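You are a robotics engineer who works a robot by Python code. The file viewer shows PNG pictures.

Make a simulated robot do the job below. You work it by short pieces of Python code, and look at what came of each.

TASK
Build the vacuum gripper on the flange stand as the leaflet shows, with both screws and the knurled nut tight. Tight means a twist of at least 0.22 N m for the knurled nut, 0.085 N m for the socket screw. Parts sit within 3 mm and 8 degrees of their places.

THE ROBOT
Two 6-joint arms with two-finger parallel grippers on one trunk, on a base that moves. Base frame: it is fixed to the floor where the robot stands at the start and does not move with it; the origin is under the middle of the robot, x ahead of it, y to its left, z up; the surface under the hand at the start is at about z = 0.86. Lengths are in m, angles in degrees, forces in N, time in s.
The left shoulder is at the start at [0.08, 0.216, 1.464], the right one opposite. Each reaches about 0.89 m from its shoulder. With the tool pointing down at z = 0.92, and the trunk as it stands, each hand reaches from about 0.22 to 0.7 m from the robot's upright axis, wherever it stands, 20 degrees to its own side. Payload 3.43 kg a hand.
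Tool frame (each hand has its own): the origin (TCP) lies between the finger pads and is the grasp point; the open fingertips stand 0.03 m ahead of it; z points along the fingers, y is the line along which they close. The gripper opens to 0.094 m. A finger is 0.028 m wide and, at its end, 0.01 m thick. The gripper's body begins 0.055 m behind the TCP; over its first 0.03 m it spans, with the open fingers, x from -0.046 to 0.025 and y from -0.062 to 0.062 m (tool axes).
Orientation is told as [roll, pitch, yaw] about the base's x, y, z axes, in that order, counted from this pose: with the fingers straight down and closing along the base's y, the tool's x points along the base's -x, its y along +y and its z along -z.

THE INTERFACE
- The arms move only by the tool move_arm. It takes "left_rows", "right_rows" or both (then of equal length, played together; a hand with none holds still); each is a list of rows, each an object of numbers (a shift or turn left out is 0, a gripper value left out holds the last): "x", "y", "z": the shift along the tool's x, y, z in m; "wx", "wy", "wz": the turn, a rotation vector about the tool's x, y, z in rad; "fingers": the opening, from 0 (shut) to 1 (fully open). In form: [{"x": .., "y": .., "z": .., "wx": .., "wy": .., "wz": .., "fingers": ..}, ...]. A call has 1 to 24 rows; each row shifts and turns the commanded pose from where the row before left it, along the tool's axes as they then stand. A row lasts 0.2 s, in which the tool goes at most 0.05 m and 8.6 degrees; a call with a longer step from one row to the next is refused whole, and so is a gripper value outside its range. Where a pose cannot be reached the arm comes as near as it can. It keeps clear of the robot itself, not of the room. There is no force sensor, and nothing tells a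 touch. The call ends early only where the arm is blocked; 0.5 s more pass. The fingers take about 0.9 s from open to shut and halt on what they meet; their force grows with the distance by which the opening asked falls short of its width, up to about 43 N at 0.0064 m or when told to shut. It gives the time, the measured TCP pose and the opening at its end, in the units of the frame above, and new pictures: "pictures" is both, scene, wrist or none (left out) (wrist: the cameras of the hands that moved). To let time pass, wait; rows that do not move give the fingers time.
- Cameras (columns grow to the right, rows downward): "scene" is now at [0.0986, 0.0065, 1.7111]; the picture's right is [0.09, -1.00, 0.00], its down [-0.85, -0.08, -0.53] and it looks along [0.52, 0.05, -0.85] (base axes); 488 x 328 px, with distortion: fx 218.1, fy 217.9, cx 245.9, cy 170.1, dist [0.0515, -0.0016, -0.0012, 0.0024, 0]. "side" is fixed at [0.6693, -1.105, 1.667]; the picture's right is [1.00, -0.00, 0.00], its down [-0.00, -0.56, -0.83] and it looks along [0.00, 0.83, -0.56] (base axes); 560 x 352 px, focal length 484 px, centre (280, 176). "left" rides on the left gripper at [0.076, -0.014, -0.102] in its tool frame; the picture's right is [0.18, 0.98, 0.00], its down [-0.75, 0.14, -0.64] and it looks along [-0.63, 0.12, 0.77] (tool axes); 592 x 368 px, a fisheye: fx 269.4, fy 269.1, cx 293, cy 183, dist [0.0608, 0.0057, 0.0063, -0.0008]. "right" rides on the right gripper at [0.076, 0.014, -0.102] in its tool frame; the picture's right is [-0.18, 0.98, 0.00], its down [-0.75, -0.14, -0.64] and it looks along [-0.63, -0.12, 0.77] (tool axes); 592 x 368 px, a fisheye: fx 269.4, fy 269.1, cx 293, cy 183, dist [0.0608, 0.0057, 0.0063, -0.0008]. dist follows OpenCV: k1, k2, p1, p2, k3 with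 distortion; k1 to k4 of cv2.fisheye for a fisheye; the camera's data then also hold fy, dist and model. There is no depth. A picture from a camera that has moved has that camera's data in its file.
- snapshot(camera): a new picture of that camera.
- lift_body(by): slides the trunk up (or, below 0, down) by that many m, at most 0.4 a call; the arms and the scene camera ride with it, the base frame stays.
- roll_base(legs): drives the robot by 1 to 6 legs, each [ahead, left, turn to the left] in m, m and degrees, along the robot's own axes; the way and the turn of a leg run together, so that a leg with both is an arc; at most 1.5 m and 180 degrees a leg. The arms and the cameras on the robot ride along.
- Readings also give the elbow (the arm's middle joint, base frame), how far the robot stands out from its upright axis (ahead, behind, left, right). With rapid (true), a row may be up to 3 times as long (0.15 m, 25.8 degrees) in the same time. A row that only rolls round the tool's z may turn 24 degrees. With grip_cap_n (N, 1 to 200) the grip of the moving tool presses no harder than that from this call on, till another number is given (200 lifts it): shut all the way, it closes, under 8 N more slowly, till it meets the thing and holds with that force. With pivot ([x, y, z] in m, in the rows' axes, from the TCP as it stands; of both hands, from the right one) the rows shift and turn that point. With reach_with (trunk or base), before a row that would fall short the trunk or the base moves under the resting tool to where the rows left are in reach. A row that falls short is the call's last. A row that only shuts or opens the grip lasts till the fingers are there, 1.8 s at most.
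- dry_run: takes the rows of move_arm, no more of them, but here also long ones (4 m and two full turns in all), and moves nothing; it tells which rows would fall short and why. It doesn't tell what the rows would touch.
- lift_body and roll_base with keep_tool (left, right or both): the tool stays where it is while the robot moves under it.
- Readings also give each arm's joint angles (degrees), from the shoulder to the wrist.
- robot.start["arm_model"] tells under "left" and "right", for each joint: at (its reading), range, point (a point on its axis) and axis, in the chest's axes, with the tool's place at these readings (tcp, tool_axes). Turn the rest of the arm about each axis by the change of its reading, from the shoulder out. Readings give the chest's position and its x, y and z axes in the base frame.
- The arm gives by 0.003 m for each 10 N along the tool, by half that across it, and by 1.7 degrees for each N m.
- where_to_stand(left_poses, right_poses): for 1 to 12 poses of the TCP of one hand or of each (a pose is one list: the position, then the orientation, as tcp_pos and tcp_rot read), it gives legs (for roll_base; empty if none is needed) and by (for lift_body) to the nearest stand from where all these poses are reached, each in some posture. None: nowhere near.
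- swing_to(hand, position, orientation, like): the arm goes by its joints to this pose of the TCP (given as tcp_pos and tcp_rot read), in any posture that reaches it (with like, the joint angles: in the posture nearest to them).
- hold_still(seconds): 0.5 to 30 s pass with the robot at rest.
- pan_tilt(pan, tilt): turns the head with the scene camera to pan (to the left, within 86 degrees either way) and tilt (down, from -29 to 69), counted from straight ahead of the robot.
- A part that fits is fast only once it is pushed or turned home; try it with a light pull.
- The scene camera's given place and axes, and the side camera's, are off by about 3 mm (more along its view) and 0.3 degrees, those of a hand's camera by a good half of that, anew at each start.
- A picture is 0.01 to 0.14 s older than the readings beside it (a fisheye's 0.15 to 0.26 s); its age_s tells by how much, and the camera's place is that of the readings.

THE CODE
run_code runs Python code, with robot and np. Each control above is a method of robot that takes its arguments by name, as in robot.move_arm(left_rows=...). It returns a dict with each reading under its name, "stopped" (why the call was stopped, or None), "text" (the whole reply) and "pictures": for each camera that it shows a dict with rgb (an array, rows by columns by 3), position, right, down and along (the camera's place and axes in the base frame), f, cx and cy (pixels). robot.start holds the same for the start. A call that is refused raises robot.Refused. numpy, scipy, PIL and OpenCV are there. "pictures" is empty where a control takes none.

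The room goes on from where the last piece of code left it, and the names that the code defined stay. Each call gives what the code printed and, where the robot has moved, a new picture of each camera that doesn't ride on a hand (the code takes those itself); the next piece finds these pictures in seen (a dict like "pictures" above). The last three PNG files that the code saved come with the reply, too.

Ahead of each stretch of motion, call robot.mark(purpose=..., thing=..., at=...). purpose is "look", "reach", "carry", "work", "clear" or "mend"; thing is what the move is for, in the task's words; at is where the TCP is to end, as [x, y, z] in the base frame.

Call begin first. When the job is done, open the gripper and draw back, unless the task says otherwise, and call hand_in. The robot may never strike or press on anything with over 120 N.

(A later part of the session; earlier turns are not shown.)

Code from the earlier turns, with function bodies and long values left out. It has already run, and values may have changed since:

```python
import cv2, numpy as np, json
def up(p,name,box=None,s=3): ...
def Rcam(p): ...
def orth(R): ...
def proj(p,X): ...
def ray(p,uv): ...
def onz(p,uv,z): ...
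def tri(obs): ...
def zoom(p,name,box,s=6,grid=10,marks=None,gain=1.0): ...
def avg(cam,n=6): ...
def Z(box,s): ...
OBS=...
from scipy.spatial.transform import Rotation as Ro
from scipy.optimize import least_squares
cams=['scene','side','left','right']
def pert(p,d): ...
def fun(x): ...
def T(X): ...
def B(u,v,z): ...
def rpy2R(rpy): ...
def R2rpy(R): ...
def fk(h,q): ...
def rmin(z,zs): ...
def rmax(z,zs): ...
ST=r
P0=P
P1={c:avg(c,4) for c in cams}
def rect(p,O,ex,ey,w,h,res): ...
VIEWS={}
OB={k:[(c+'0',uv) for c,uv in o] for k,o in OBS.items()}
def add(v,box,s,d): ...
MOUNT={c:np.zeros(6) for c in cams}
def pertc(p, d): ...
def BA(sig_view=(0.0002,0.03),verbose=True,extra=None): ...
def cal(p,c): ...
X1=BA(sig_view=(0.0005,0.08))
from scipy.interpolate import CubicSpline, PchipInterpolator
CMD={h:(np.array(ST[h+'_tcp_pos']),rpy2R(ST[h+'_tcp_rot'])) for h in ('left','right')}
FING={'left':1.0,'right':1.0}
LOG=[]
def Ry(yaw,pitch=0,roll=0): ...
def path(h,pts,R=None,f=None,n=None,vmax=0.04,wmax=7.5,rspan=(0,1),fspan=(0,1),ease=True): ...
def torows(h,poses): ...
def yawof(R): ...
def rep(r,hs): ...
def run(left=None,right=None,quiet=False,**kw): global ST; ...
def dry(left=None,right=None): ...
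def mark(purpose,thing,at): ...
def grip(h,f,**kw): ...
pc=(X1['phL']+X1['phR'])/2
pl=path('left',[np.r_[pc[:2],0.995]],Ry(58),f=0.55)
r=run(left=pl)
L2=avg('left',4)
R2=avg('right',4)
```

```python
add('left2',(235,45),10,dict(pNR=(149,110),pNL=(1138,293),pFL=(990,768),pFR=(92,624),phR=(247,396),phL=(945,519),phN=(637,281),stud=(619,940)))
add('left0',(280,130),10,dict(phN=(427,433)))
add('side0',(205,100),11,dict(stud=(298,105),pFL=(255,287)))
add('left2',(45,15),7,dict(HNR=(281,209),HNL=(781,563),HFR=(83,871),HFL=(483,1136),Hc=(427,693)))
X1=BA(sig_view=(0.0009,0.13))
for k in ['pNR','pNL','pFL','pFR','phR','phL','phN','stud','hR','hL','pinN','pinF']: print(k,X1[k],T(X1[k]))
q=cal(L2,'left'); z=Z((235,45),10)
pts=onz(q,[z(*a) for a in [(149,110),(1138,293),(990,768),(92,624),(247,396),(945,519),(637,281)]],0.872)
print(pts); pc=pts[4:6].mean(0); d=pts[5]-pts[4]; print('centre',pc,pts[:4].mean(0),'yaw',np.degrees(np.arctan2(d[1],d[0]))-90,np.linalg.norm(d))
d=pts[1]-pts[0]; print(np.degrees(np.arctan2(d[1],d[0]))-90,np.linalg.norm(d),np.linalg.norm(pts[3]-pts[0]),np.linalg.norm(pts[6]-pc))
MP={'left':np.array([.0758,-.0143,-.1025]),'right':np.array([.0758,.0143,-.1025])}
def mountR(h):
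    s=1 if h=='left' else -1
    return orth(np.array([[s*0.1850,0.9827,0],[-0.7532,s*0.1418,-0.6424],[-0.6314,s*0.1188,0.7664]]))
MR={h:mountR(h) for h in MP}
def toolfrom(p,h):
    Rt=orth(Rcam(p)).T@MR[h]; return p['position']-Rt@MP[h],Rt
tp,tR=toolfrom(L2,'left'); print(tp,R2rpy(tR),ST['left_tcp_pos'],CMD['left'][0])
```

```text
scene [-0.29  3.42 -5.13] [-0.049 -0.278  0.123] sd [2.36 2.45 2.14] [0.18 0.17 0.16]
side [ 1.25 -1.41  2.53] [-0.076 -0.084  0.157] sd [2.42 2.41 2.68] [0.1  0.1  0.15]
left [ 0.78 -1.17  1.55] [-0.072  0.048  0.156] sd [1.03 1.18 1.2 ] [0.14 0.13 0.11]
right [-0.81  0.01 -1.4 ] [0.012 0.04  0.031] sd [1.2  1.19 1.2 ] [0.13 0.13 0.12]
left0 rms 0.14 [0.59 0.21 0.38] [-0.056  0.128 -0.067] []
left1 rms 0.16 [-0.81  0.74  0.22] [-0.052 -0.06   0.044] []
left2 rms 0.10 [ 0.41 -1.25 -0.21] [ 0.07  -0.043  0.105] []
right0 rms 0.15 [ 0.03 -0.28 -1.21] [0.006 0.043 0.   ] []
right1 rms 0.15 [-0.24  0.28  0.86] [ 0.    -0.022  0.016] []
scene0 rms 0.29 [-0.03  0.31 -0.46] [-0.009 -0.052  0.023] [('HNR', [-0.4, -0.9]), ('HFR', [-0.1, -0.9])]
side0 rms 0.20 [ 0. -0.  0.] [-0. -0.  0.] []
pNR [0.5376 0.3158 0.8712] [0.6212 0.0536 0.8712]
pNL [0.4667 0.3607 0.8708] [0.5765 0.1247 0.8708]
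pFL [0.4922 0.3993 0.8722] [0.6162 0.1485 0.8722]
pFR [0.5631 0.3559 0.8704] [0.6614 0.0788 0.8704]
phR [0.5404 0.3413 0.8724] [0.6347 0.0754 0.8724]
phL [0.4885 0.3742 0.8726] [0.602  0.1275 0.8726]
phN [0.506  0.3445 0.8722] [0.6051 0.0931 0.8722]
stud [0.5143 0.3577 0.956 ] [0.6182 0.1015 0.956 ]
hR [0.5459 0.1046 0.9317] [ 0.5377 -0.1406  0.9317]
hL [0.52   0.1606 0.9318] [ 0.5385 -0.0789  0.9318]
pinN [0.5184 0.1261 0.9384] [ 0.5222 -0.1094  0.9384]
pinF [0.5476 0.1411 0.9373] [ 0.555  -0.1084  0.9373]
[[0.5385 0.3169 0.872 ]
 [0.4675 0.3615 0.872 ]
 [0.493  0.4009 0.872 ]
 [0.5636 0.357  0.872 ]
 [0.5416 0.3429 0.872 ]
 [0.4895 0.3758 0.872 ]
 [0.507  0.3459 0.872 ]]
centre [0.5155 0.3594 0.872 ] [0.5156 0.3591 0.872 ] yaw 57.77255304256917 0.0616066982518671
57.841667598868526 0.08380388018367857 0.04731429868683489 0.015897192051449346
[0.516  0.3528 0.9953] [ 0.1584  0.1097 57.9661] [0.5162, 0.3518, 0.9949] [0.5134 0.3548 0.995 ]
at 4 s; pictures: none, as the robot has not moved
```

```python
def camT(h,M=None):
    p=dict(P0[h]); p['position']=MP[h].copy(); p['right'],p['down'],p['along']=MR[h]
    return pertc(p,MOUNT[h] if M is None else M)
def fingerpts(g): return np.array([[sx*.014,sy*g/2,.03] for sy in (-1,1) for sx in (1,-1)])
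for nm,h,p,g in (('a','left',L2,.0518),('b','left',P0['left'],.0937),('c','right',P0['right'],.094)):
    m=proj(camT(h),fingerpts(g)); print(m, proj(camT(h,np.zeros(6)),fingerpts(g)))
    zoom(p,nm+'.png',(185,90,405,190),7,10,marks=m,gain=1.5)
```

```text
[[247.6618 108.5928]
 [243.3804 152.0738]
 [342.6374 124.5075]
 [329.3994 164.9837]] [[250.0692 107.45  ]
 [245.4945 150.5878]
 [343.8462 123.5332]
 [330.5874 163.6738]]
[[208.8544 103.4129]
 [208.3627 147.2022]
 [377.5805 131.5354]
 [361.6205 170.1656]] [[211.6674 102.1843]
 [210.7911 145.6538]
 [378.3433 130.6172]
 [362.4498 168.9361]]
[[209.2901 131.1651]
 [224.9387 169.1596]
 [375.0525 102.9736]
 [375.837  145.9706]] [[207.4202 130.6679]
 [223.3302 168.9731]
 [374.6033 102.1499]
 [375.4541 145.6198]]
at 4 s; pictures: a.png, b.png, c.png
```

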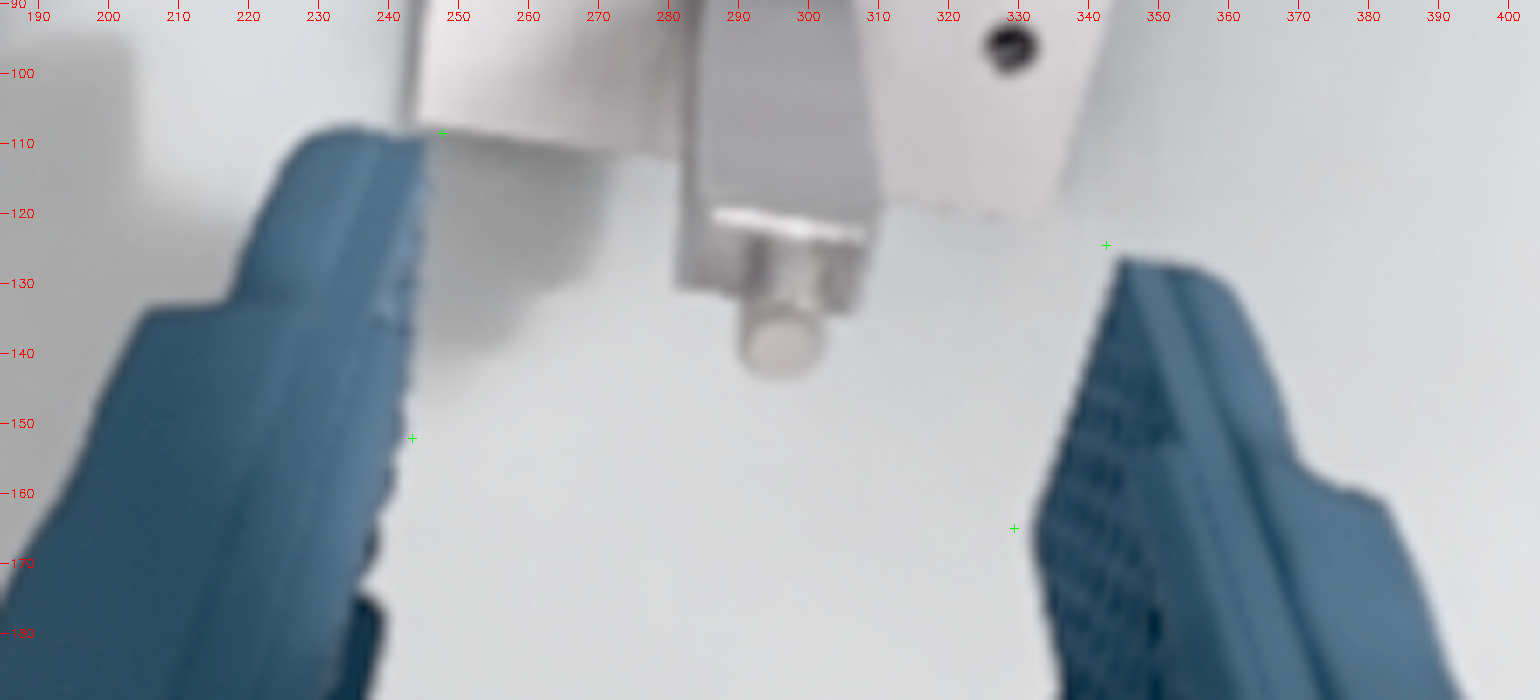

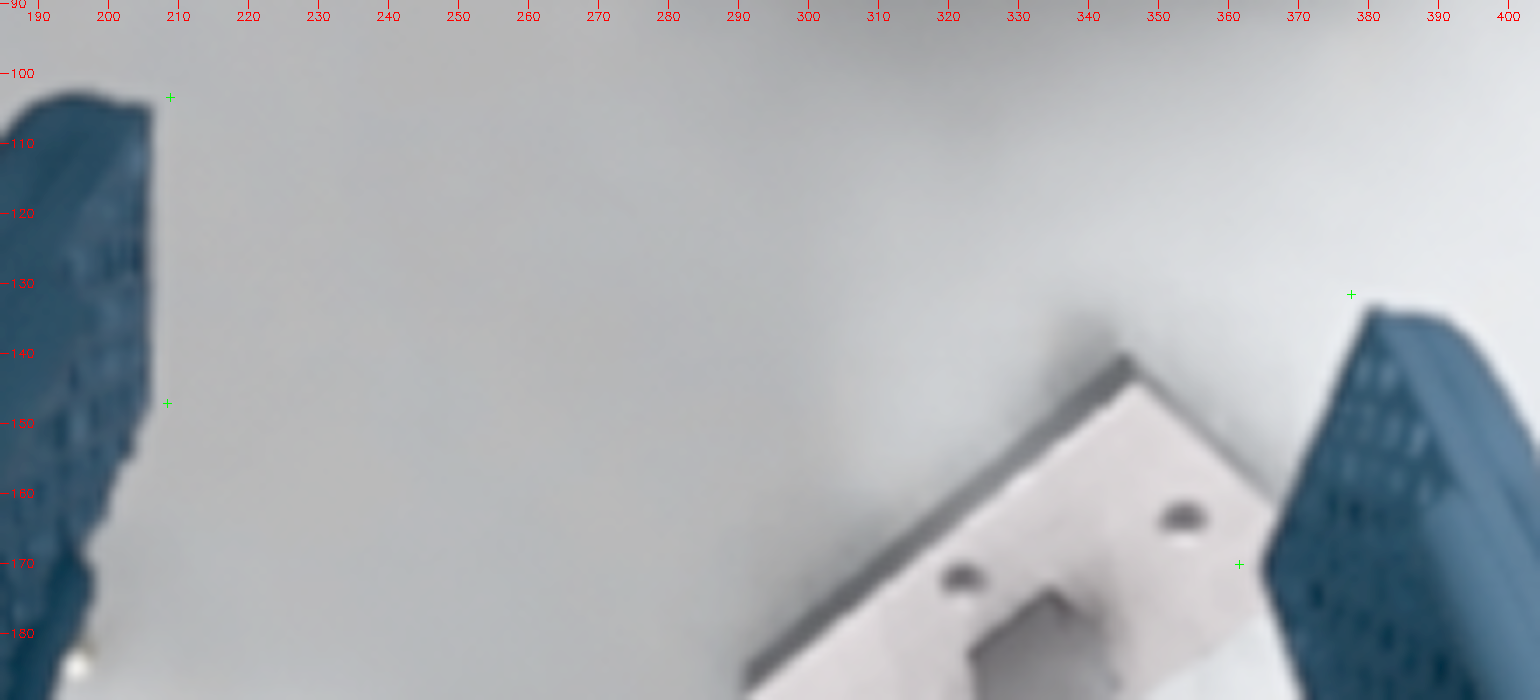

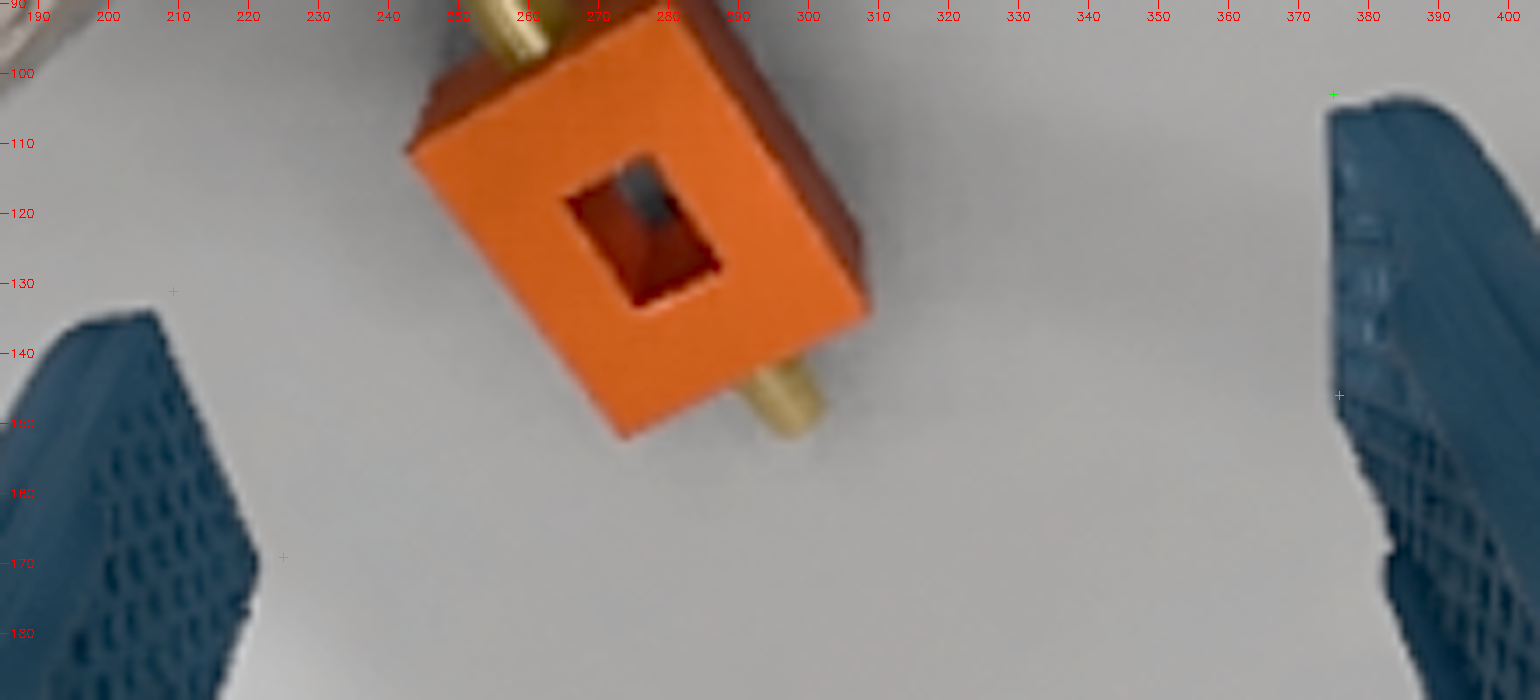

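```python
zf=Z((185,90),7)
FOB=[('left',.0518,1,-1,zf(428,139)),('left',.0518,1,1,zf(1120,257)),('left',.0518,-1,1,zf(1033,530)),
('left',.0937,1,-1,zf(151,103)),('left',.0937,-1,-1,zf(152,405)),('left',.0937,1,1,zf(1371,305)),('left',.0937,-1,1,zf(1262,565)),
('right',.094,1,-1,zf(154,311)),('right',.094,-1,-1,zf(259,560)),('right',.094,1,1,zf(1326,110)),('right',.094,-1,1,zf(1333,405))]
FP=np.array([.0138,.03,0.0003])
def fres(M,fp):
    C={h:camT(h,M[h]) for h in ('left','right')}
    return np.concatenate([(proj(C[h],[sx*fp[0],sy*(g/2+fp[2]),fp[1]])[0]-uv)/.45 for h,g,sx,sy,uv in FOB]+[(fp-[.014,.03,0])/[.0007,.0006,.0005]])
def extra(M,X): return fres(M,FP)
for it in range(3):
    FP=least_squares(lambda fp:fres(MOUNT,fp),FP,x_scale=1e-3).x
    X1=BA(sig_view=(0.0009,0.13),extra=extra,verbose=it==2)
print(FP,np.round(fres(MOUNT,FP)*.45,1))
q=cal(L2,'left'); z=Z((235,45),10)
zt=np.mean([X1[k][2] for k in ('phR','phL','phN')])
pts=onz(q,[z(*a) for a in [(247,396),(945,519)]],zt); pc=pts.mean(0)
tp,tR=toolfrom(L2,'left'); print(pc,tp,tR.T@(pc-tp))
```

```text
scene [-1.1   3.36 -4.8 ] [-0.065 -0.258  0.142] sd [2.32 2.43 2.01] [0.17 0.17 0.15]
side [ 0.74 -2.37  3.54] [-0.11  -0.074  0.221] sd [2.32 2.28 2.51] [0.09 0.09 0.13]
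left [ 0.76 -1.27  2.81] [-0.082 -0.025  0.198] sd [0.34 0.36 0.33] [0.13 0.12 0.08]
right [ 0.78 -0.31 -2.44] [ 0.016 -0.049 -0.022] sd [0.37 0.37 0.39] [0.13 0.12 0.09]
left0 rms 0.15 [ 0.88  0.27 -0.06] [-0.067  0.156 -0.076] []
left1 rms 0.17 [-0.35  0.82 -0.13] [-0.05  -0.056  0.026] []
left2 rms 0.11 [ 0.5  -1.39 -0.54] [ 0.093 -0.032  0.074] []
right0 rms 0.15 [-0.27 -0.25 -0.63] [-0.01  -0.008  0.041] []
right1 rms 0.15 [-0.46  0.42  1.54] [-0.001 -0.074  0.061] []
scene0 rms 0.29 [-0.1   0.3  -0.43] [-0.012 -0.048  0.027] [('HNR', [-0.3, -0.9]), ('HFR', [-0.1, -0.8])]
side0 rms 0.20 [ 0. -0.  0.] [-0. -0.  0.] []
[0.0135 0.0291 0.0009] [-0.   0.1  0.4 -0.2 -0.2  0.1  0.3  0.1  0.  -0.4 -0.3 -0.  -0.4  0.3 -0.3 -0.1  0.   0.6  0.3  0.1  0.1 -0.7 -0.3 -0.7  0.8]
[0.5158 0.3595 0.8724] [0.516  0.3528 0.9953] [-0.0058  0.0034  0.1229]
at 4 s; pictures: none, as the robot has not moved
```

```python
p0,Rc=CMD['left']
tgt=p0+Rc@np.array([-.0058,.0034,0]); tgt[2]=.932
mid=tgt.copy(); mid[2]=.965
pl=path('left',[mid,tgt],Ry(57.9),f=0.4,vmax=.02)
run(left=pl)
L3=avg('left',3); VIEWS['left3']=('left',L3)
zoom(L3,'a.png',(215,60,385,240),7,10)
```

```text
left T [0.6199 0.1036 0.932 ] rot [-0.2, -0.1, 57.9] gap 0.0376 err mm [ 0.7 -1.6  0. ] deg [-0.  -0.2 -0. ] q [23.2, 23.7, 0.0, 71.5, 0.0, -95.0, 8.5]
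t 6.2 stopped None trunk [-0.795, 0.045]
at 6 s; pictures: scene, side, a.png
```

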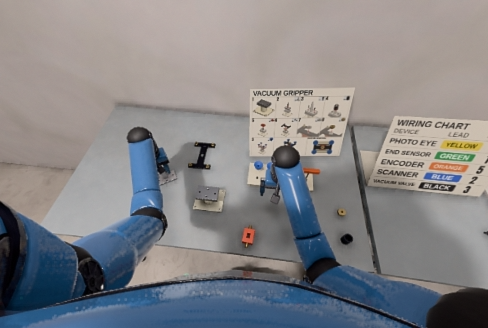

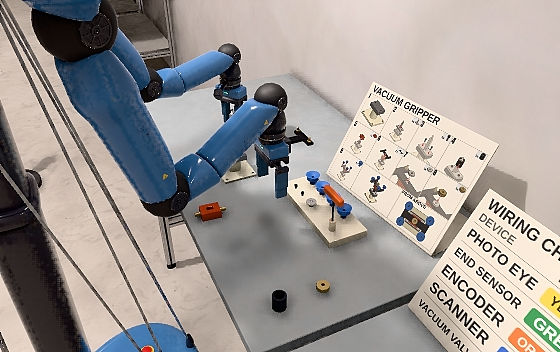

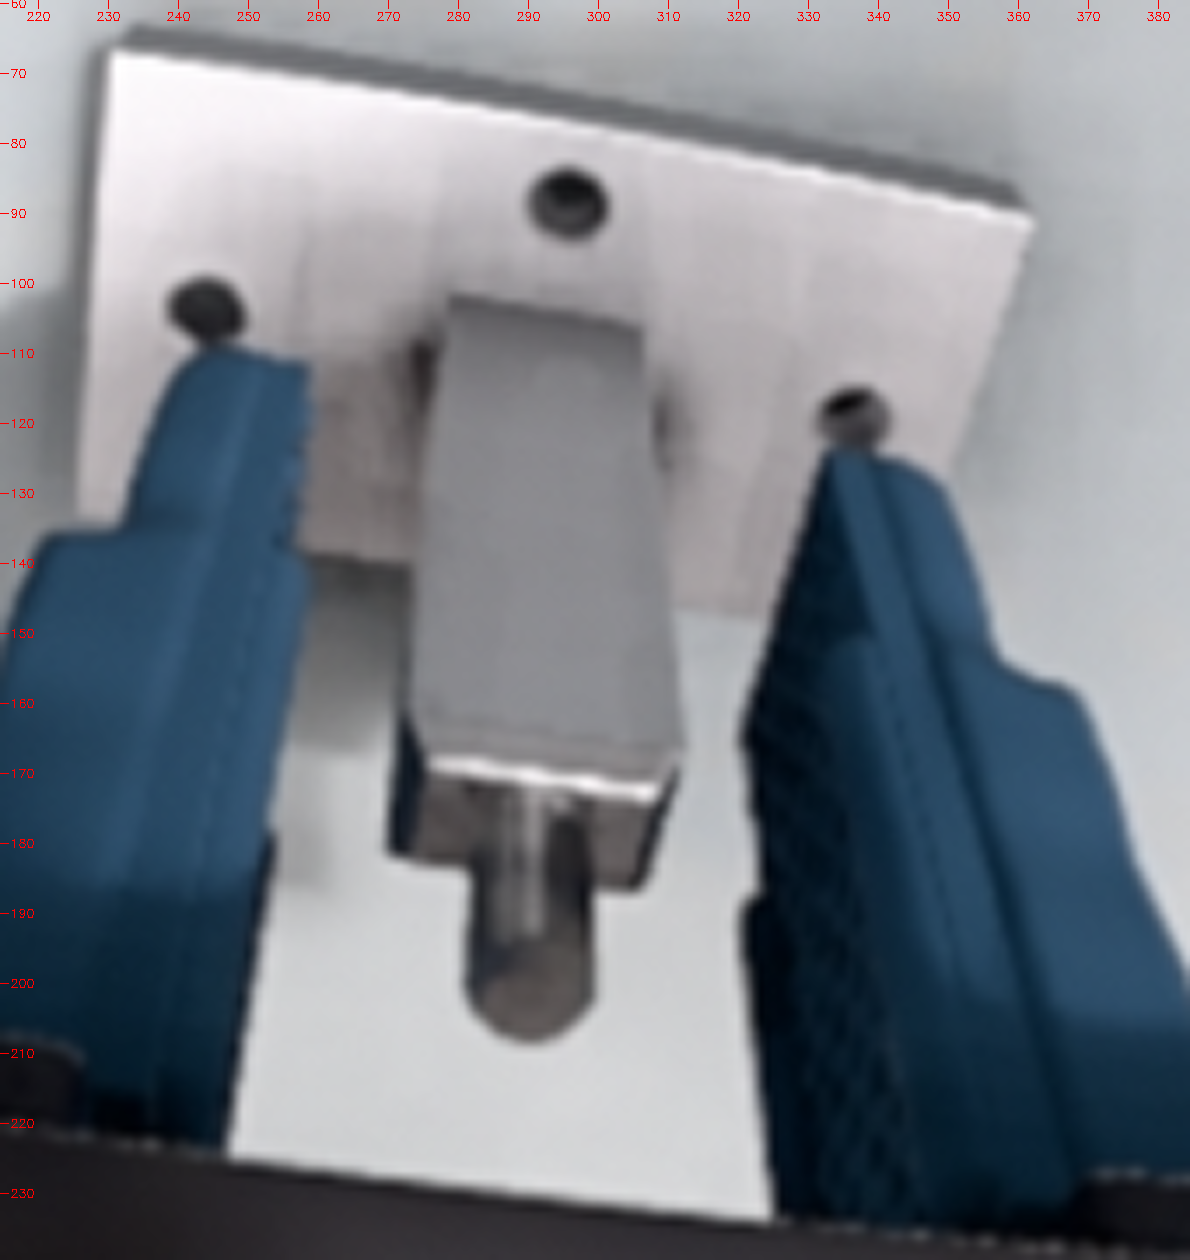

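```python
add('left3',(215,60),7,dict(pNR=(109,48),pNL=(1035,218),phR=(207,313),phL=(853,420),phN=(568,204),stud=(530,996)))
grip('left',0.0)
L4=avg('left',3)
mark('carry','adapter plate with post',B(.538,-.11,.998))
def lift(by,**kw):
    global ST
    r=robot.lift_body(by=by,**kw); old=ST['trunk travel left (down, up)'][1]; ST=r
    dz=old-r['trunk travel left (down, up)'][1]
    for h in CMD:
        if kw.get('keep_tool') not in (h,'both'): CMD[h]=(CMD[h][0]+[0,0,dz],CMD[h][1])
    rep(r,['left','right']); return r
lift(0.04)
L5=avg('left',3)
zoom(L4,'a.png',(215,60,385,240),7,10); zoom(L5,'b.png',(215,60,385,240),7,10)
```

```text
left T [0.6202 0.1036 0.9316] rot [-0.1, -0.1, 57.9] gap 0.0176 err mm [ 1.  -1.7 -0.4] deg [ 0.  -0.1 -0. ] q [23.2, 23.7, 0.0, 71.3, 0.0, -95.0, 8.6]
t 7.2 stopped None trunk [-0.795, 0.045]
left T [0.6201 0.1042 0.9727] rot [-0.2, -0.1, 57.9] gap 0.0176 err mm [ 0.9 -1.   0.7] deg [-0.  -0.2 -0. ] q [23.3, 23.7, 0.0, 71.5, 0.0, -95.1, 8.5]
right T [ 0.5426 -0.3767  1.0397] rot [0.0, 0.1, 26.2] gap 0.094 err mm [ 1.9 -2.3 -0.1] deg [ 0.   0.1 -0.1] q [-21.7, 9.8, 0.0, 103.6, 0.0, -113.4, 21.7]
t 8.3 stopped None trunk [-0.835, 0.005]
at 8 s; pictures: scene, side, a.png, b.png
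```

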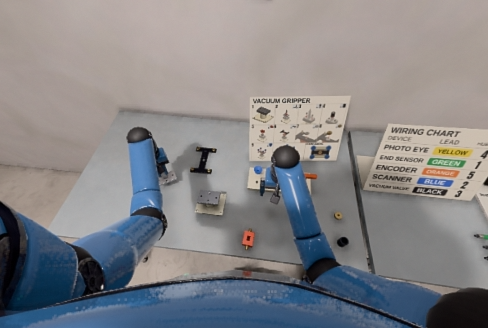

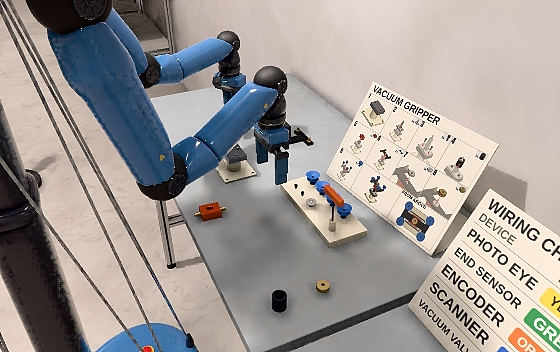

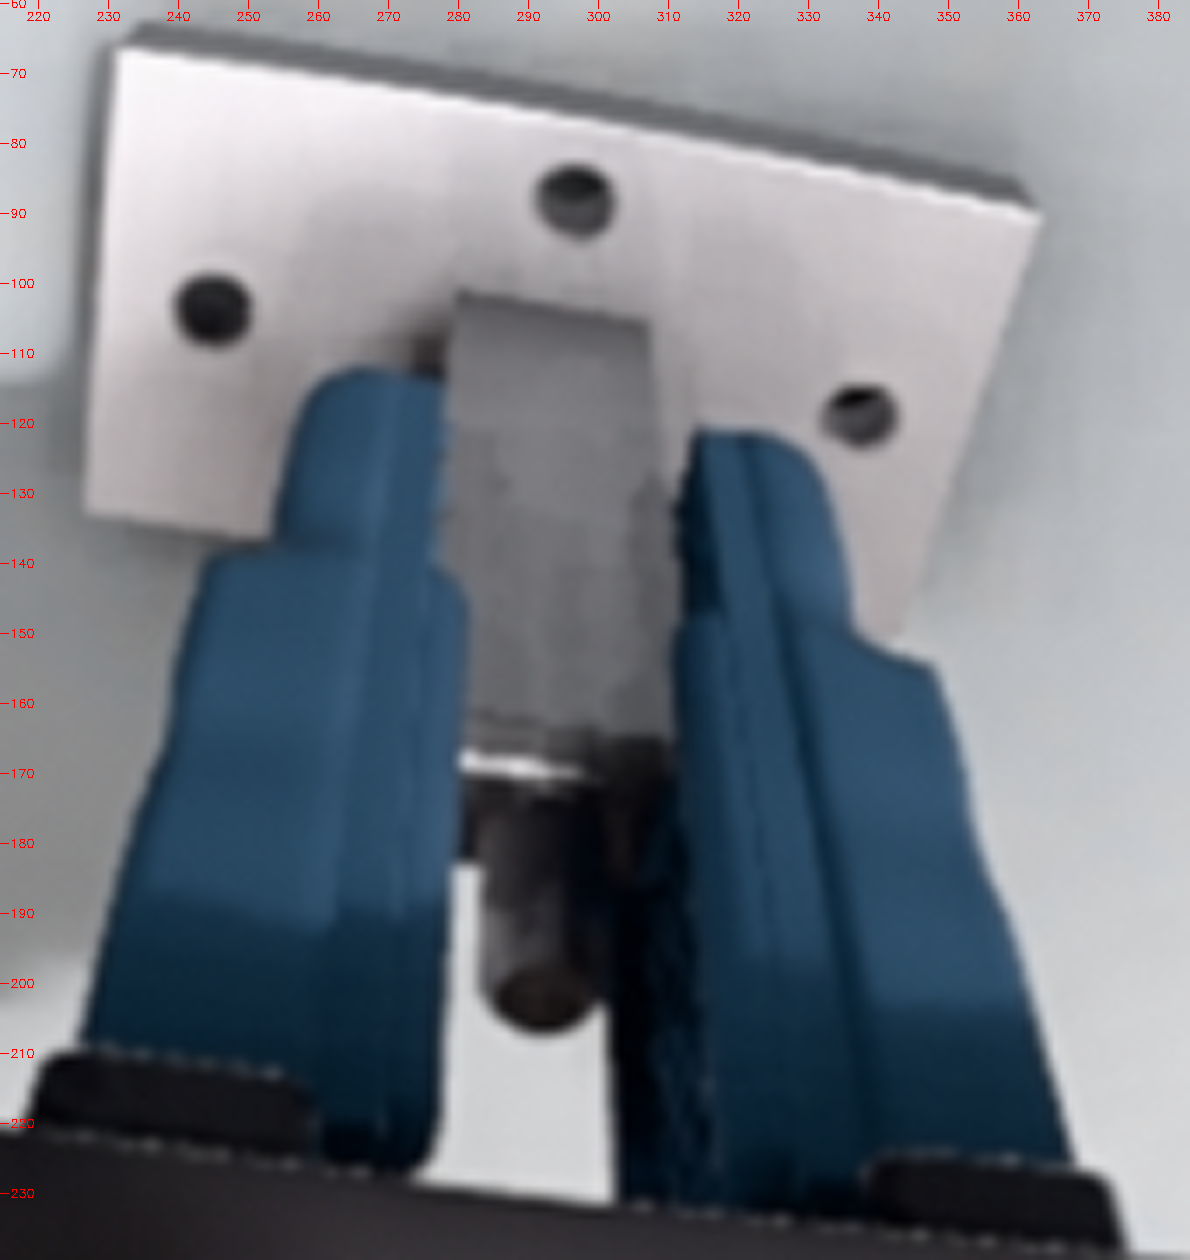

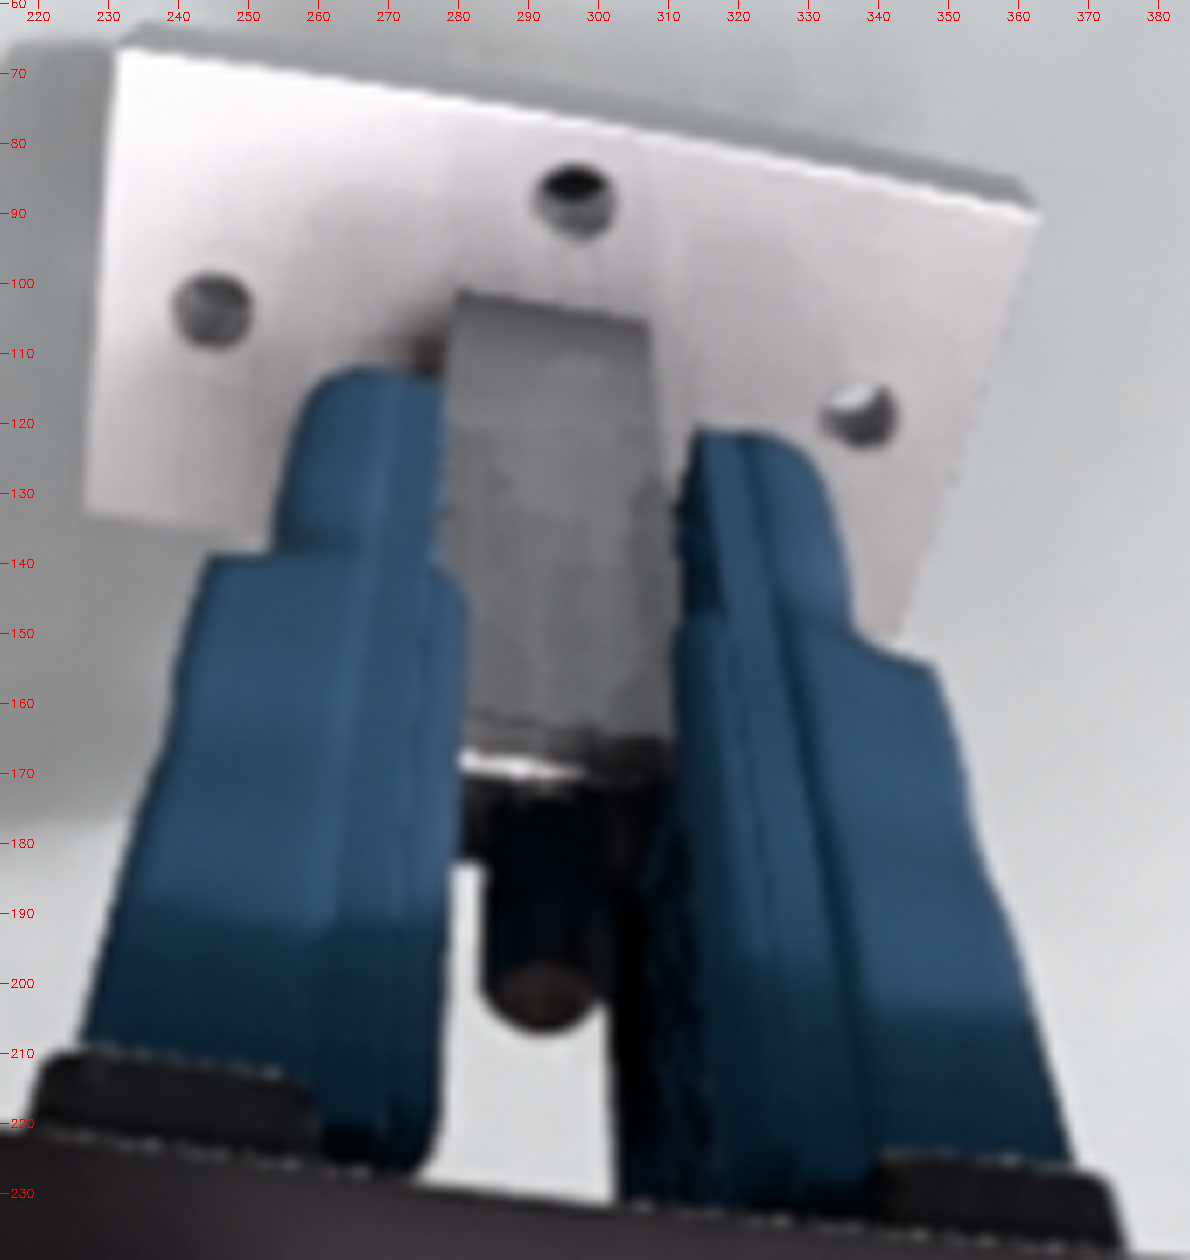

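```python
OFF={'left':B(.0009,-.0013,0.0),'right':B(.0019,-.0023,0)}   # measured minus commanded
for h in CMD: CMD[h]=(CMD[h][0]+OFF[h],CMD[h][1])
X1=BA(sig_view=(0.0008,0.12),extra=extra,verbose=False)
sc=(X1['hR']+X1['hL'])/2; print(sc,T(sc),X1['phR'],X1['phL'],X1['stud'])
tgt=np.r_[sc[:2],1.016]
p0=CMD['left'][0]
via=p0+(tgt-p0)*.35; via[2]=1.012
pl=path('left',[via,tgt],Ry(25.0),vmax=.035)
dry(left=pl)
run(left=pl)
L6=avg('left',3); R6=avg('right',3)
zoom(L6,'a.png',(205,30,385,200),7,10); zoom(R6,'b.png',(440,0,592,130),8,10,gain=1.3)
```

```text
[0.5329 0.1331 0.9318] [ 0.5383 -0.1092  0.9318] [0.5408 0.3413 0.8725] [0.4892 0.374  0.8723] [0.5145 0.357  0.9566]
every row is in reach
left T [ 0.5397 -0.1086  1.0149] rot [0.1, 0.1, 24.8] gap 0.0176 err mm [ 1.4  0.6 -1.1] deg [ 0.   0.1 -0.2] q [-2.3, 4.5, 0.0, 105.8, -0.1, -110.3, 0.8]
t 10.6 stopped None trunk [-0.835, 0.005]
at 11 s; pictures: scene, side, a.png, b.png
```

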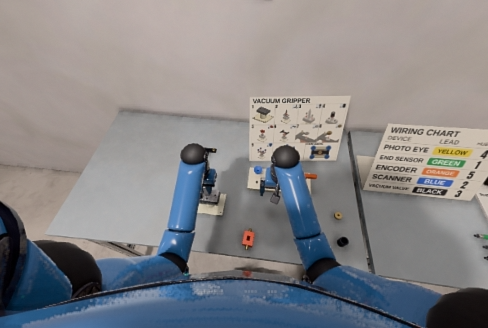

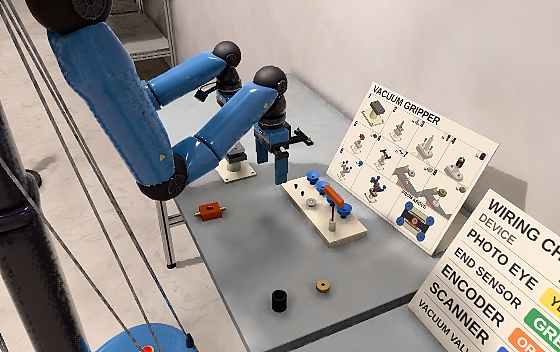

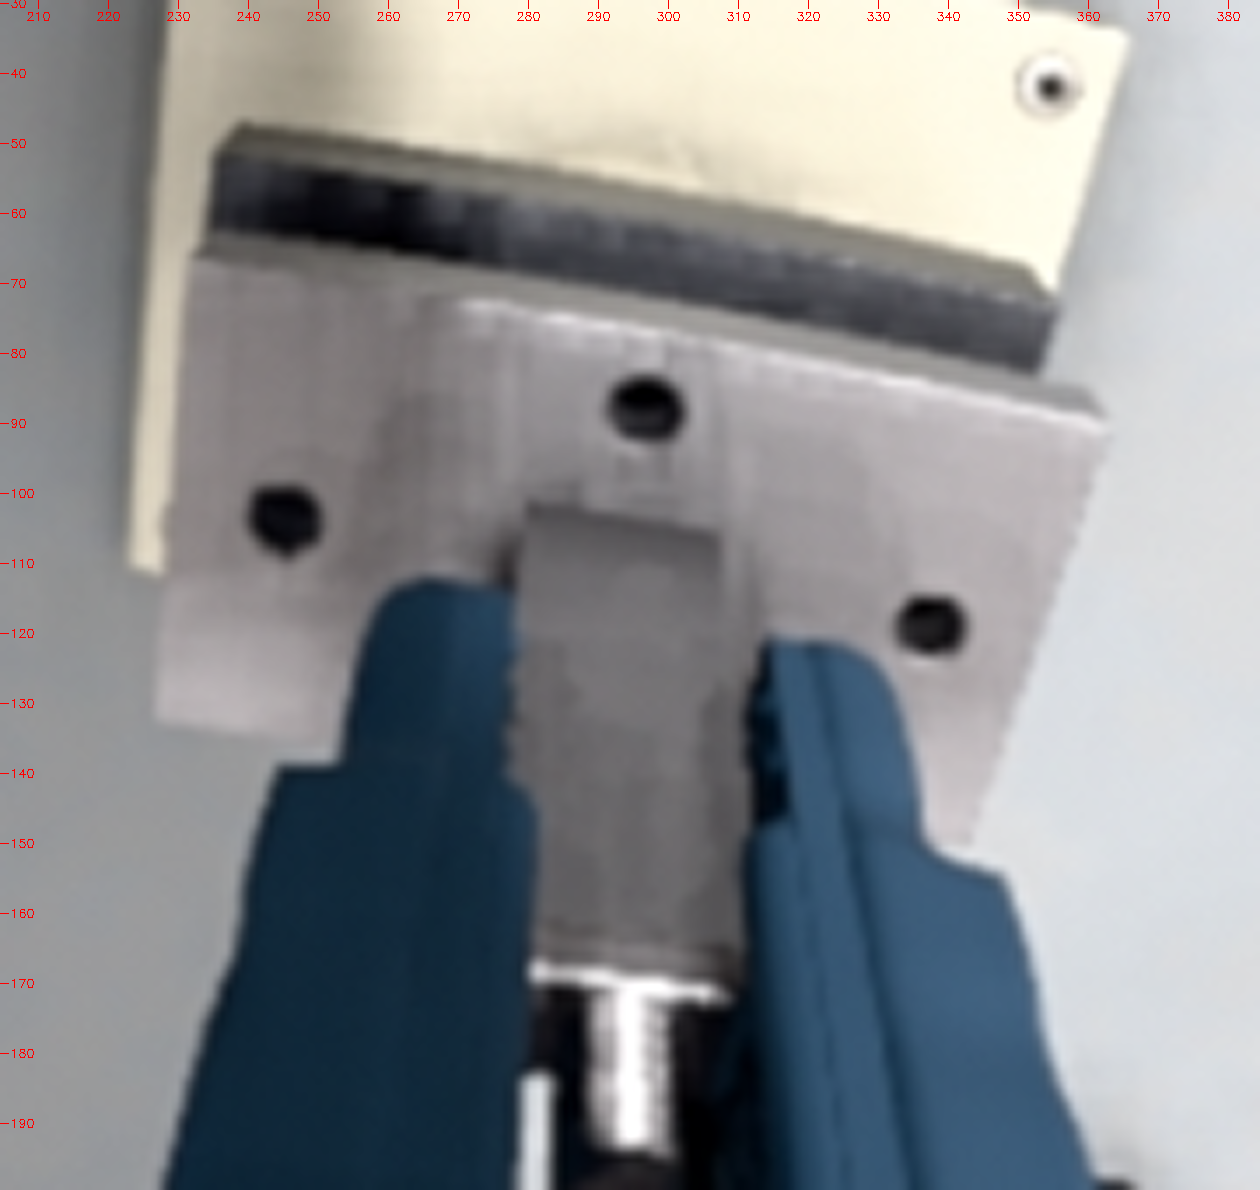

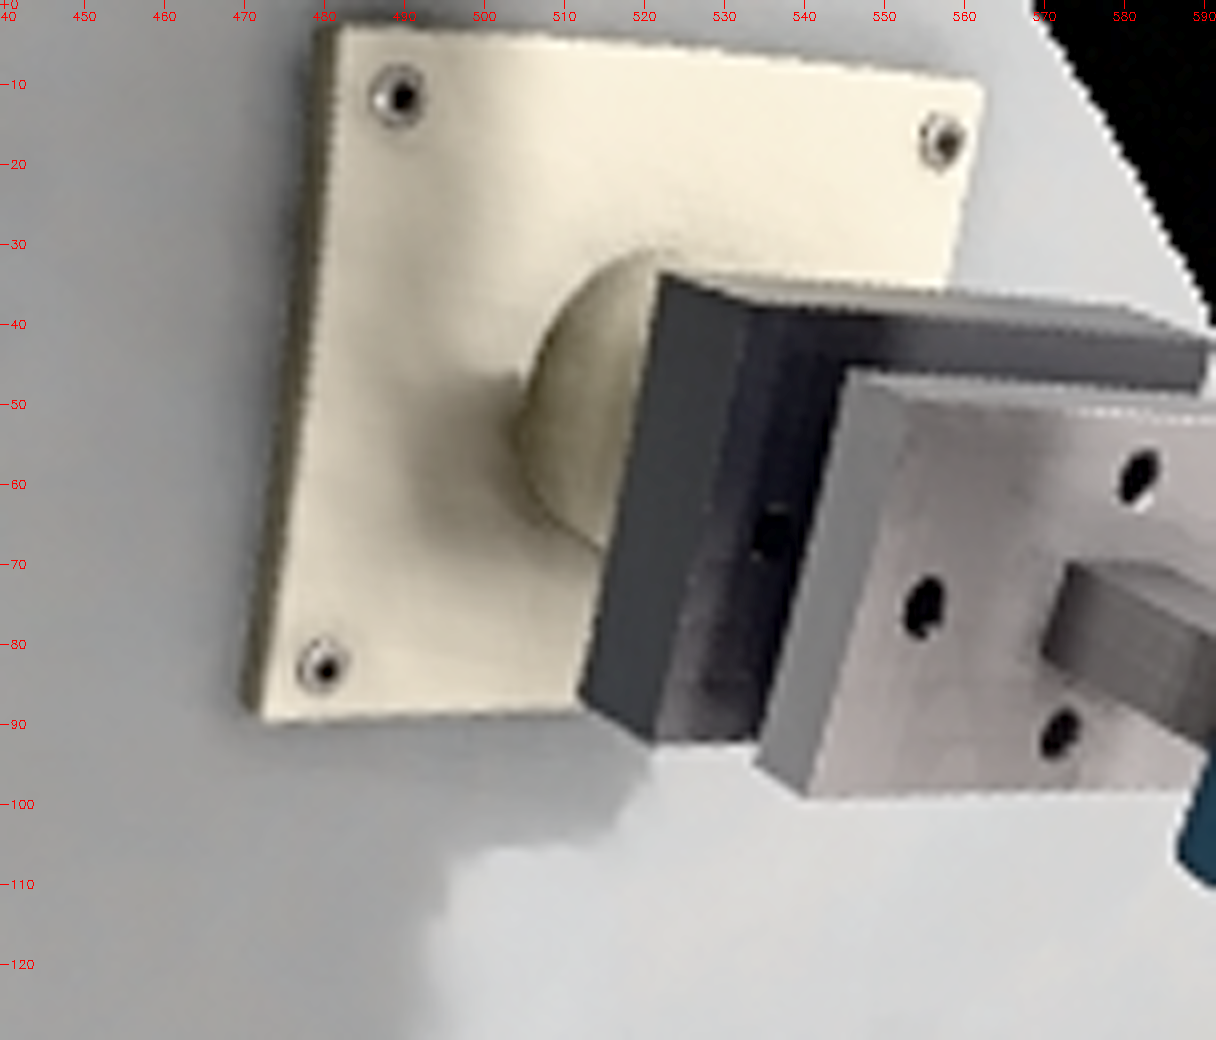

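```python
VIEWS['left6']=('left',L6); VIEWS['right6']=('right',R6)
zoom(L6,'a.png',(215,10,300,125),10,10,gain=1.2)
add('left6',(205,30),7,dict(bNL=(1050,88),tNR=(214,154),tNL=(1059,300),uNR=(241,121),uNL=(1030,263),qhR=(285,519),qhL=(931,625),qhN=(646,410),qNR=(188,258),qNL=(1111,428),qFR=(154,720),cNL=(1129,33),cFR=(129,567)))
add('right6',(440,0),8,dict(bNR=(403,97),bNL=(946,143),bFR=(327,669),tFR=(652,745),tNR=(748,307),uNR=(659,270),uFR=(578,693),hR=(772,533),qhR=(925,607),qhN=(1138,480),qhF=(1059,733),qFR=(805,798),qNR=(895,397),cNL=(986,82),cFR=(263,722)))
add('left1',(100,40),7,dict(uNR=(130,396),uNL=(843,485),cNL=(1083,183),cNR=(185,92),cFL=(1001,837)))
add('right0',(410,55),6,dict(uNR=(326,582),uNL=(766,339),cNL=(648,79),cNR=(77,387)))
add('right1',(480,0),5,dict(uNR=(371,219),uFR=(295,515),cFR=(64,519),cNR=(137,34)))
X1=BA(sig_view=(0.0008,0.12),extra=extra,verbose=True)
for k in ['hR','hL','pinN','pinF','qhR','qhN','qNR','qFR','tNR','tNL','tFR','tFL','uNR','uNL','uFR','bNR','bNL','bFR','cNR','cNL','cFR']: print(k,T(X1[k]))
```

```text
scene [-0.59  3.33 -4.56] [-0.068 -0.259  0.17 ] sd [2.3  2.42 1.96] [0.17 0.16 0.15]
side [ 0.41 -1.58  2.52] [-0.116 -0.036  0.247] sd [2.25 2.23 2.4 ] [0.09 0.09 0.12]
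left [ 0.6  -1.08  2.82] [-0.014  0.038  0.204] sd [0.32 0.33 0.33] [0.12 0.11 0.08]
right [ 0.86 -0.56 -2.35] [-0.065 -0.086  0.019] sd [0.34 0.34 0.38] [0.12 0.1  0.08]
left0 rms 0.16 [0.61 0.27 0.27] [-0.09   0.105 -0.062] []
left1 rms 0.21 [-1.    0.56  0.32] [-0.086 -0.122  0.062] []
left2 rms 0.11 [-0.09 -1.44 -0.38] [ 0.116 -0.081  0.098] []
left3 rms 0.08 [ 0.55 -0.2   0.23] [-0.01   0.035  0.034] []
left6 rms 0.18 [ 1.35  1.11 -1.07] [ 0.054  0.195 -0.113] []
right0 rms 0.22 [-0.99 -0.1  -0.29] [ 0.017 -0.023 -0.   ] [('cNL', [0.0, -1.0])]
right1 rms 0.18 [-0.67  0.    1.96] [-0.017 -0.135  0.053] []
right6 rms 0.14 [ 0.76  0.15 -0.54] [-0.046  0.045  0.074] []
scene0 rms 0.29 [-0.04  0.24 -0.32] [-0.011 -0.041  0.027] [('HNR', [-0.3, -0.9]), ('HFR', [-0.1, -0.9])]
side0 rms 0.20 [ 0. -0.  0.] [-0. -0.  0.] []
hR [ 0.538  -0.1408  0.931 ]
hL [ 0.5389 -0.0791  0.931 ]
pinN [ 0.5225 -0.1096  0.9377]
pinF [ 0.5554 -0.1086  0.9364]
qhR [ 0.5378 -0.1386  0.9548]
qhN [ 0.5222 -0.1077  0.955 ]
qNR [ 0.5147 -0.1495  0.9529]
qFR [ 0.5609 -0.15    0.9551]
tNR [ 0.5107 -0.1516  0.9307]
tNL [ 0.5111 -0.067   0.9307]
tFR [ 0.565  -0.1526  0.9311]
tFL [ 0.5659 -0.0675  0.9308]
uNR [ 0.5103 -0.1516  0.9153]
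uNL [ 0.5112 -0.0668  0.9155]
uFR [ 0.5631 -0.1558  0.9191]
bNR [ 0.4971 -0.1602  0.8711]
bNL [ 0.4981 -0.0587  0.871 ]
bFR [ 0.5785 -0.1609  0.8712]
cNR [ 0.4884 -0.1689  0.8683]
cNL [ 0.4892 -0.0497  0.8686]
cFR [ 0.5866 -0.1699  0.87  ]
at 11 s; pictures: a.png
```

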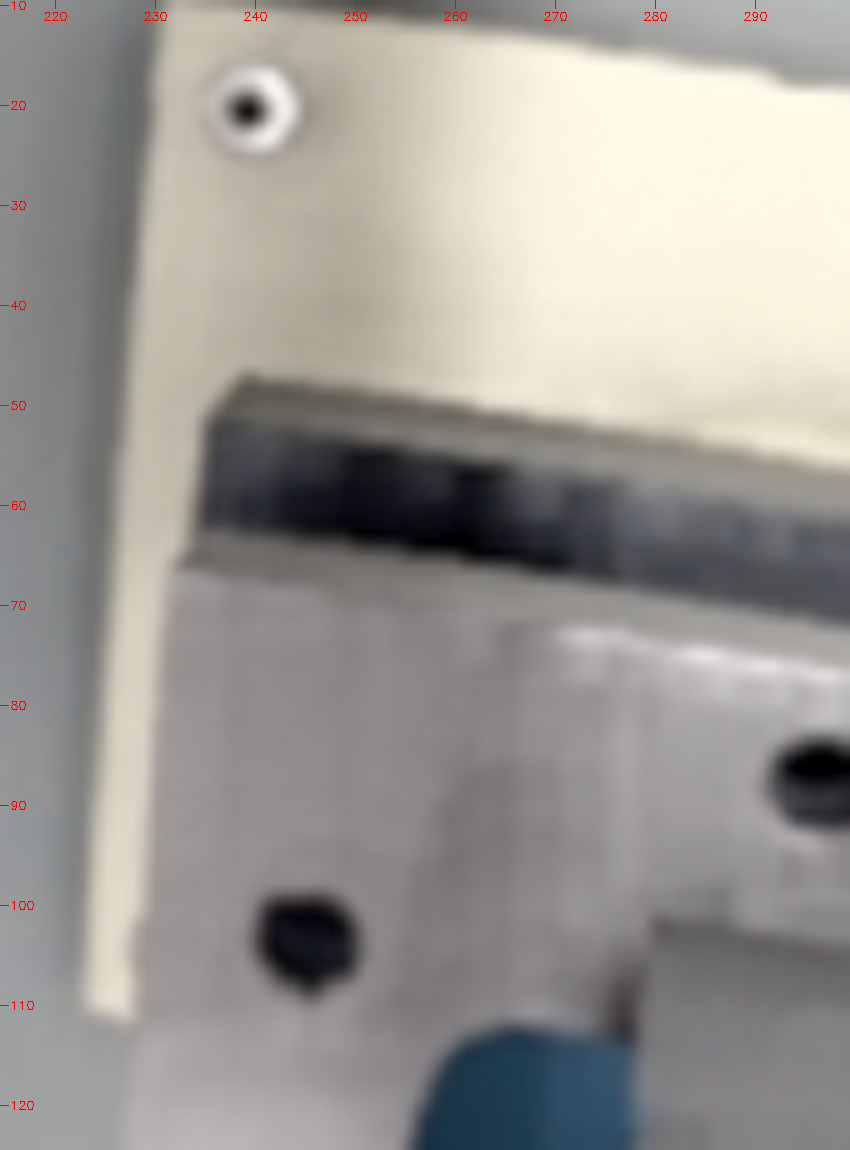

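```python
import inspect
VP={}; VSIG={'left1':2.,'right1':2.}
def BA(sig_view=(0.0008,0.12),verbose=True,extra=extra):
    keys=[k for k in OB if len(OB[k])>1]; vs=sorted({v for k in keys for v,_ in OB[k]})
    nv=len(vs); o1=24; o2=24+6*nv
    x0=np.r_[np.concatenate([MOUNT[c] for c in cams]),np.zeros(6*nv),np.concatenate([X1[k] if k in X1 else tri([(VIEWS[v][1],uv) for v,uv in OB[k]])[0] for k in keys])]
    idx={v:([j for j,k in enumerate(keys) for vv,uv in OB[k] if vv==v],np.array([uv for k in keys for vv,uv in OB[k] if vv==v])) for v in vs}
    def fun(x,det=False):
        r=[]; M={c:x[6*i:6*i+6] for i,c in enumerate(cams)}; X=x[o2:].reshape(-1,3); D={}
        for i,c in enumerate(cams):
            f=1 if i<2 else .6
            r+=[M[c][:3]/(.003*f),M[c][3:]/(np.radians(.3)*f)]
        for i,v in enumerate(vs):
            c,p=VIEWS[v]; d=x[o1+6*i:o1+6*i+6]; k=0.01 if c=='side' else VSIG.get(v,1)
            r+=[d[:3]/(k*sig_view[0]),d[3:]/np.radians(k*sig_view[1])]
            q=pertc(p,M[c]+d); e=proj(q,X[idx[v][0]])-idx[v][1]
            if det: D[v]=e; VP[v]=q
            e=e.ravel()/.3; r.append(np.sign(e)*np.sqrt(8*(np.sqrt(1+e*e/4)-1)))
        if extra: r.append(extra(M,dict(zip(keys,X))))
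        return D if det else np.concatenate(r)
    s=least_squares(fun,x0,x_scale=1e-3,max_nfev=12)
    for i,c in enumerate(cams):
        MOUNT[c]=s.x[6*i:6*i+6]
        if verbose: print(c,np.round(MOUNT[c][:3]*1000,2),np.round(np.degrees(MOUNT[c][3:]),3))
    D=fun(s.x,True)
    for i,v in enumerate(vs):
        bad=[(keys[j],np.round(e,1).tolist()) for j,e in zip(idx[v][0],D[v]) if np.linalg.norm(e)>.8]
        if verbose: print(v,'rms %.2f'%np.sqrt(np.mean(D[v]**2)),np.round(s.x[o1+6*i:o1+6*i+3]*1000,2),np.round(np.degrees(s.x[o1+6*i+3:o1+6*i+6]),3),bad)
    return dict(zip(keys,s.x[o2:].reshape(-1,3)))
add('left6',(215,10),10,dict(bNR=(247,110),cFR=(83,1010)))
def standcon(X):
    # the stand is level and symmetric
    g=lambda *k:np.array([X[a] for a in k]); r=[]
    t=g('tNR','tNL','tFL','tFR'); c=t.mean(0); ev=(t[1]+t[2]-t[0]-t[3]); ev[2]=0; ev/=np.linalg.norm(ev); eu=np.array([ev[1],-ev[0],0])
    L=lambda k:np.array([(X[k]-c)@eu,(X[k]-c)@ev,X[k][2]-c[2]])
    for grp in (['tNR','tNL','tFL','tFR'],['bNR','bNL','bFR'],['cNR','cNL','cFR'],['uNR','uNL','uFR'],['hR','hL'],['pinN','pinF']):
        a=np.array([L(k) for k in grp]); a[:,:2]=np.abs(a[:,:2]); r.append((a-a.mean(0)).ravel())
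    r.append([L('hR')[0],L('hL')[0],L('hR')[2],L('pinN')[1],L('pinF')[1]]); r.append(L('uNR')[:2]-L('tNR')[:2])
    return np.concatenate(r)/0.0001
def extra2(M,X): return np.r_[fres(M,FP),standcon(X)]
X1=BA(extra=extra2)
for k in ['hR','hL','pinN','pinF','qhR','qhN','tNR','tNL','tFR','tFL','uNR','bNR','cNR']: print(k,T(X1[k]))
zq=(X1['qhR'][2]+X1['qhN'][2])/2
ob=lambda k,v:[uv for vv,uv in OB[k] if vv==v][0]
q={k:T(onz(VP['left6'],ob(k,'left6'),zq)[0]) for k in ('qhR','qhL','qhN','qNR','qNL','qFR')}; print(q)
print({k:T(onz(VP['right6'],ob(k,'right6'),zq)[0]) for k in ('qhR','qhF','qhN','qNR','qFR')})
```

```text
scene [-0.25  3.47 -4.26] [-0.066 -0.281  0.2  ]
side [ 1.13 -0.93  2.51] [-0.104 -0.058  0.305]
left [ 0.36 -1.01  2.92] [0.024 0.122 0.228]
right [ 0.73 -0.39 -2.48] [-0.016 -0.043  0.027]
left0 rms 0.18 [0.61 0.34 0.39] [-0.102  0.07  -0.055] []
left1 rms 0.23 [-1.09  0.75  0.69] [-0.084 -0.183  0.103] []
left2 rms 0.11 [-0.23 -1.39 -0.39] [ 0.104 -0.116  0.114] []
left3 rms 0.08 [ 0.43 -0.2   0.29] [-0.018  0.023  0.041] []
left6 rms 0.19 [ 0.92  1.21 -0.71] [ 0.047  0.245 -0.095] []
right0 rms 0.26 [-0.95 -0.04  0.26] [ 0.033 -0.047  0.011] [('cNL', [0.0, -0.9])]
right1 rms 0.27 [-1.22  0.02  3.02] [ 0.046 -0.07   0.107] [('pinF', [0.5, -0.7])]
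right6 rms 0.18 [ 0.47  0.23 -0.35] [-0.072 -0.023  0.095] []
scene0 rms 0.29 [-0.02  0.25 -0.3 ] [-0.011 -0.045  0.032] [('HNR', [-0.3, -0.9]), ('HFR', [-0.0, -0.8])]
side0 rms 0.20 [ 0. -0.  0.] [-0. -0.  0.] []
hR [ 0.5383 -0.1408  0.9306]
hL [ 0.5389 -0.0788  0.9306]
pinN [ 0.5227 -0.1096  0.9374]
pinF [ 0.5545 -0.1099  0.9373]
qhR [ 0.5381 -0.1388  0.9546]
qhN [ 0.5225 -0.1079  0.9549]
tNR [ 0.5108 -0.1518  0.9305]
tNL [ 0.5116 -0.0671  0.9305]
tFR [ 0.5655 -0.1524  0.9306]
tFL [ 0.5663 -0.0676  0.9305]
uNR [ 0.5108 -0.1518  0.915 ]
bNR [ 0.4974 -0.1602  0.8707]
cNR [ 0.4885 -0.1688  0.8683]
{'qhR': array([ 0.538 , -0.1388,  0.9548]), 'qhL': array([ 0.5387, -0.0774,  0.9548]), 'qhN': array([ 0.5225, -0.1079,  0.9548]), 'qNR': array([ 0.5144, -0.1493,  0.9548]), 'qNL': array([ 0.5159, -0.0662,  0.9548]), 'qFR': array([ 0.5612, -0.1501,  0.9548])}
{'qhR': array([ 0.5382, -0.1388,  0.9548]), 'qhF': array([ 0.5543, -0.1082,  0.9548]), 'qhN': array([ 0.5227, -0.1077,  0.9548]), 'qNR': array([ 0.5145, -0.1519,  0.9548]), 'qFR': array([ 0.5614, -0.1499,  0.9548])}
at 11 s; pictures: none, as the robot has not moved
```

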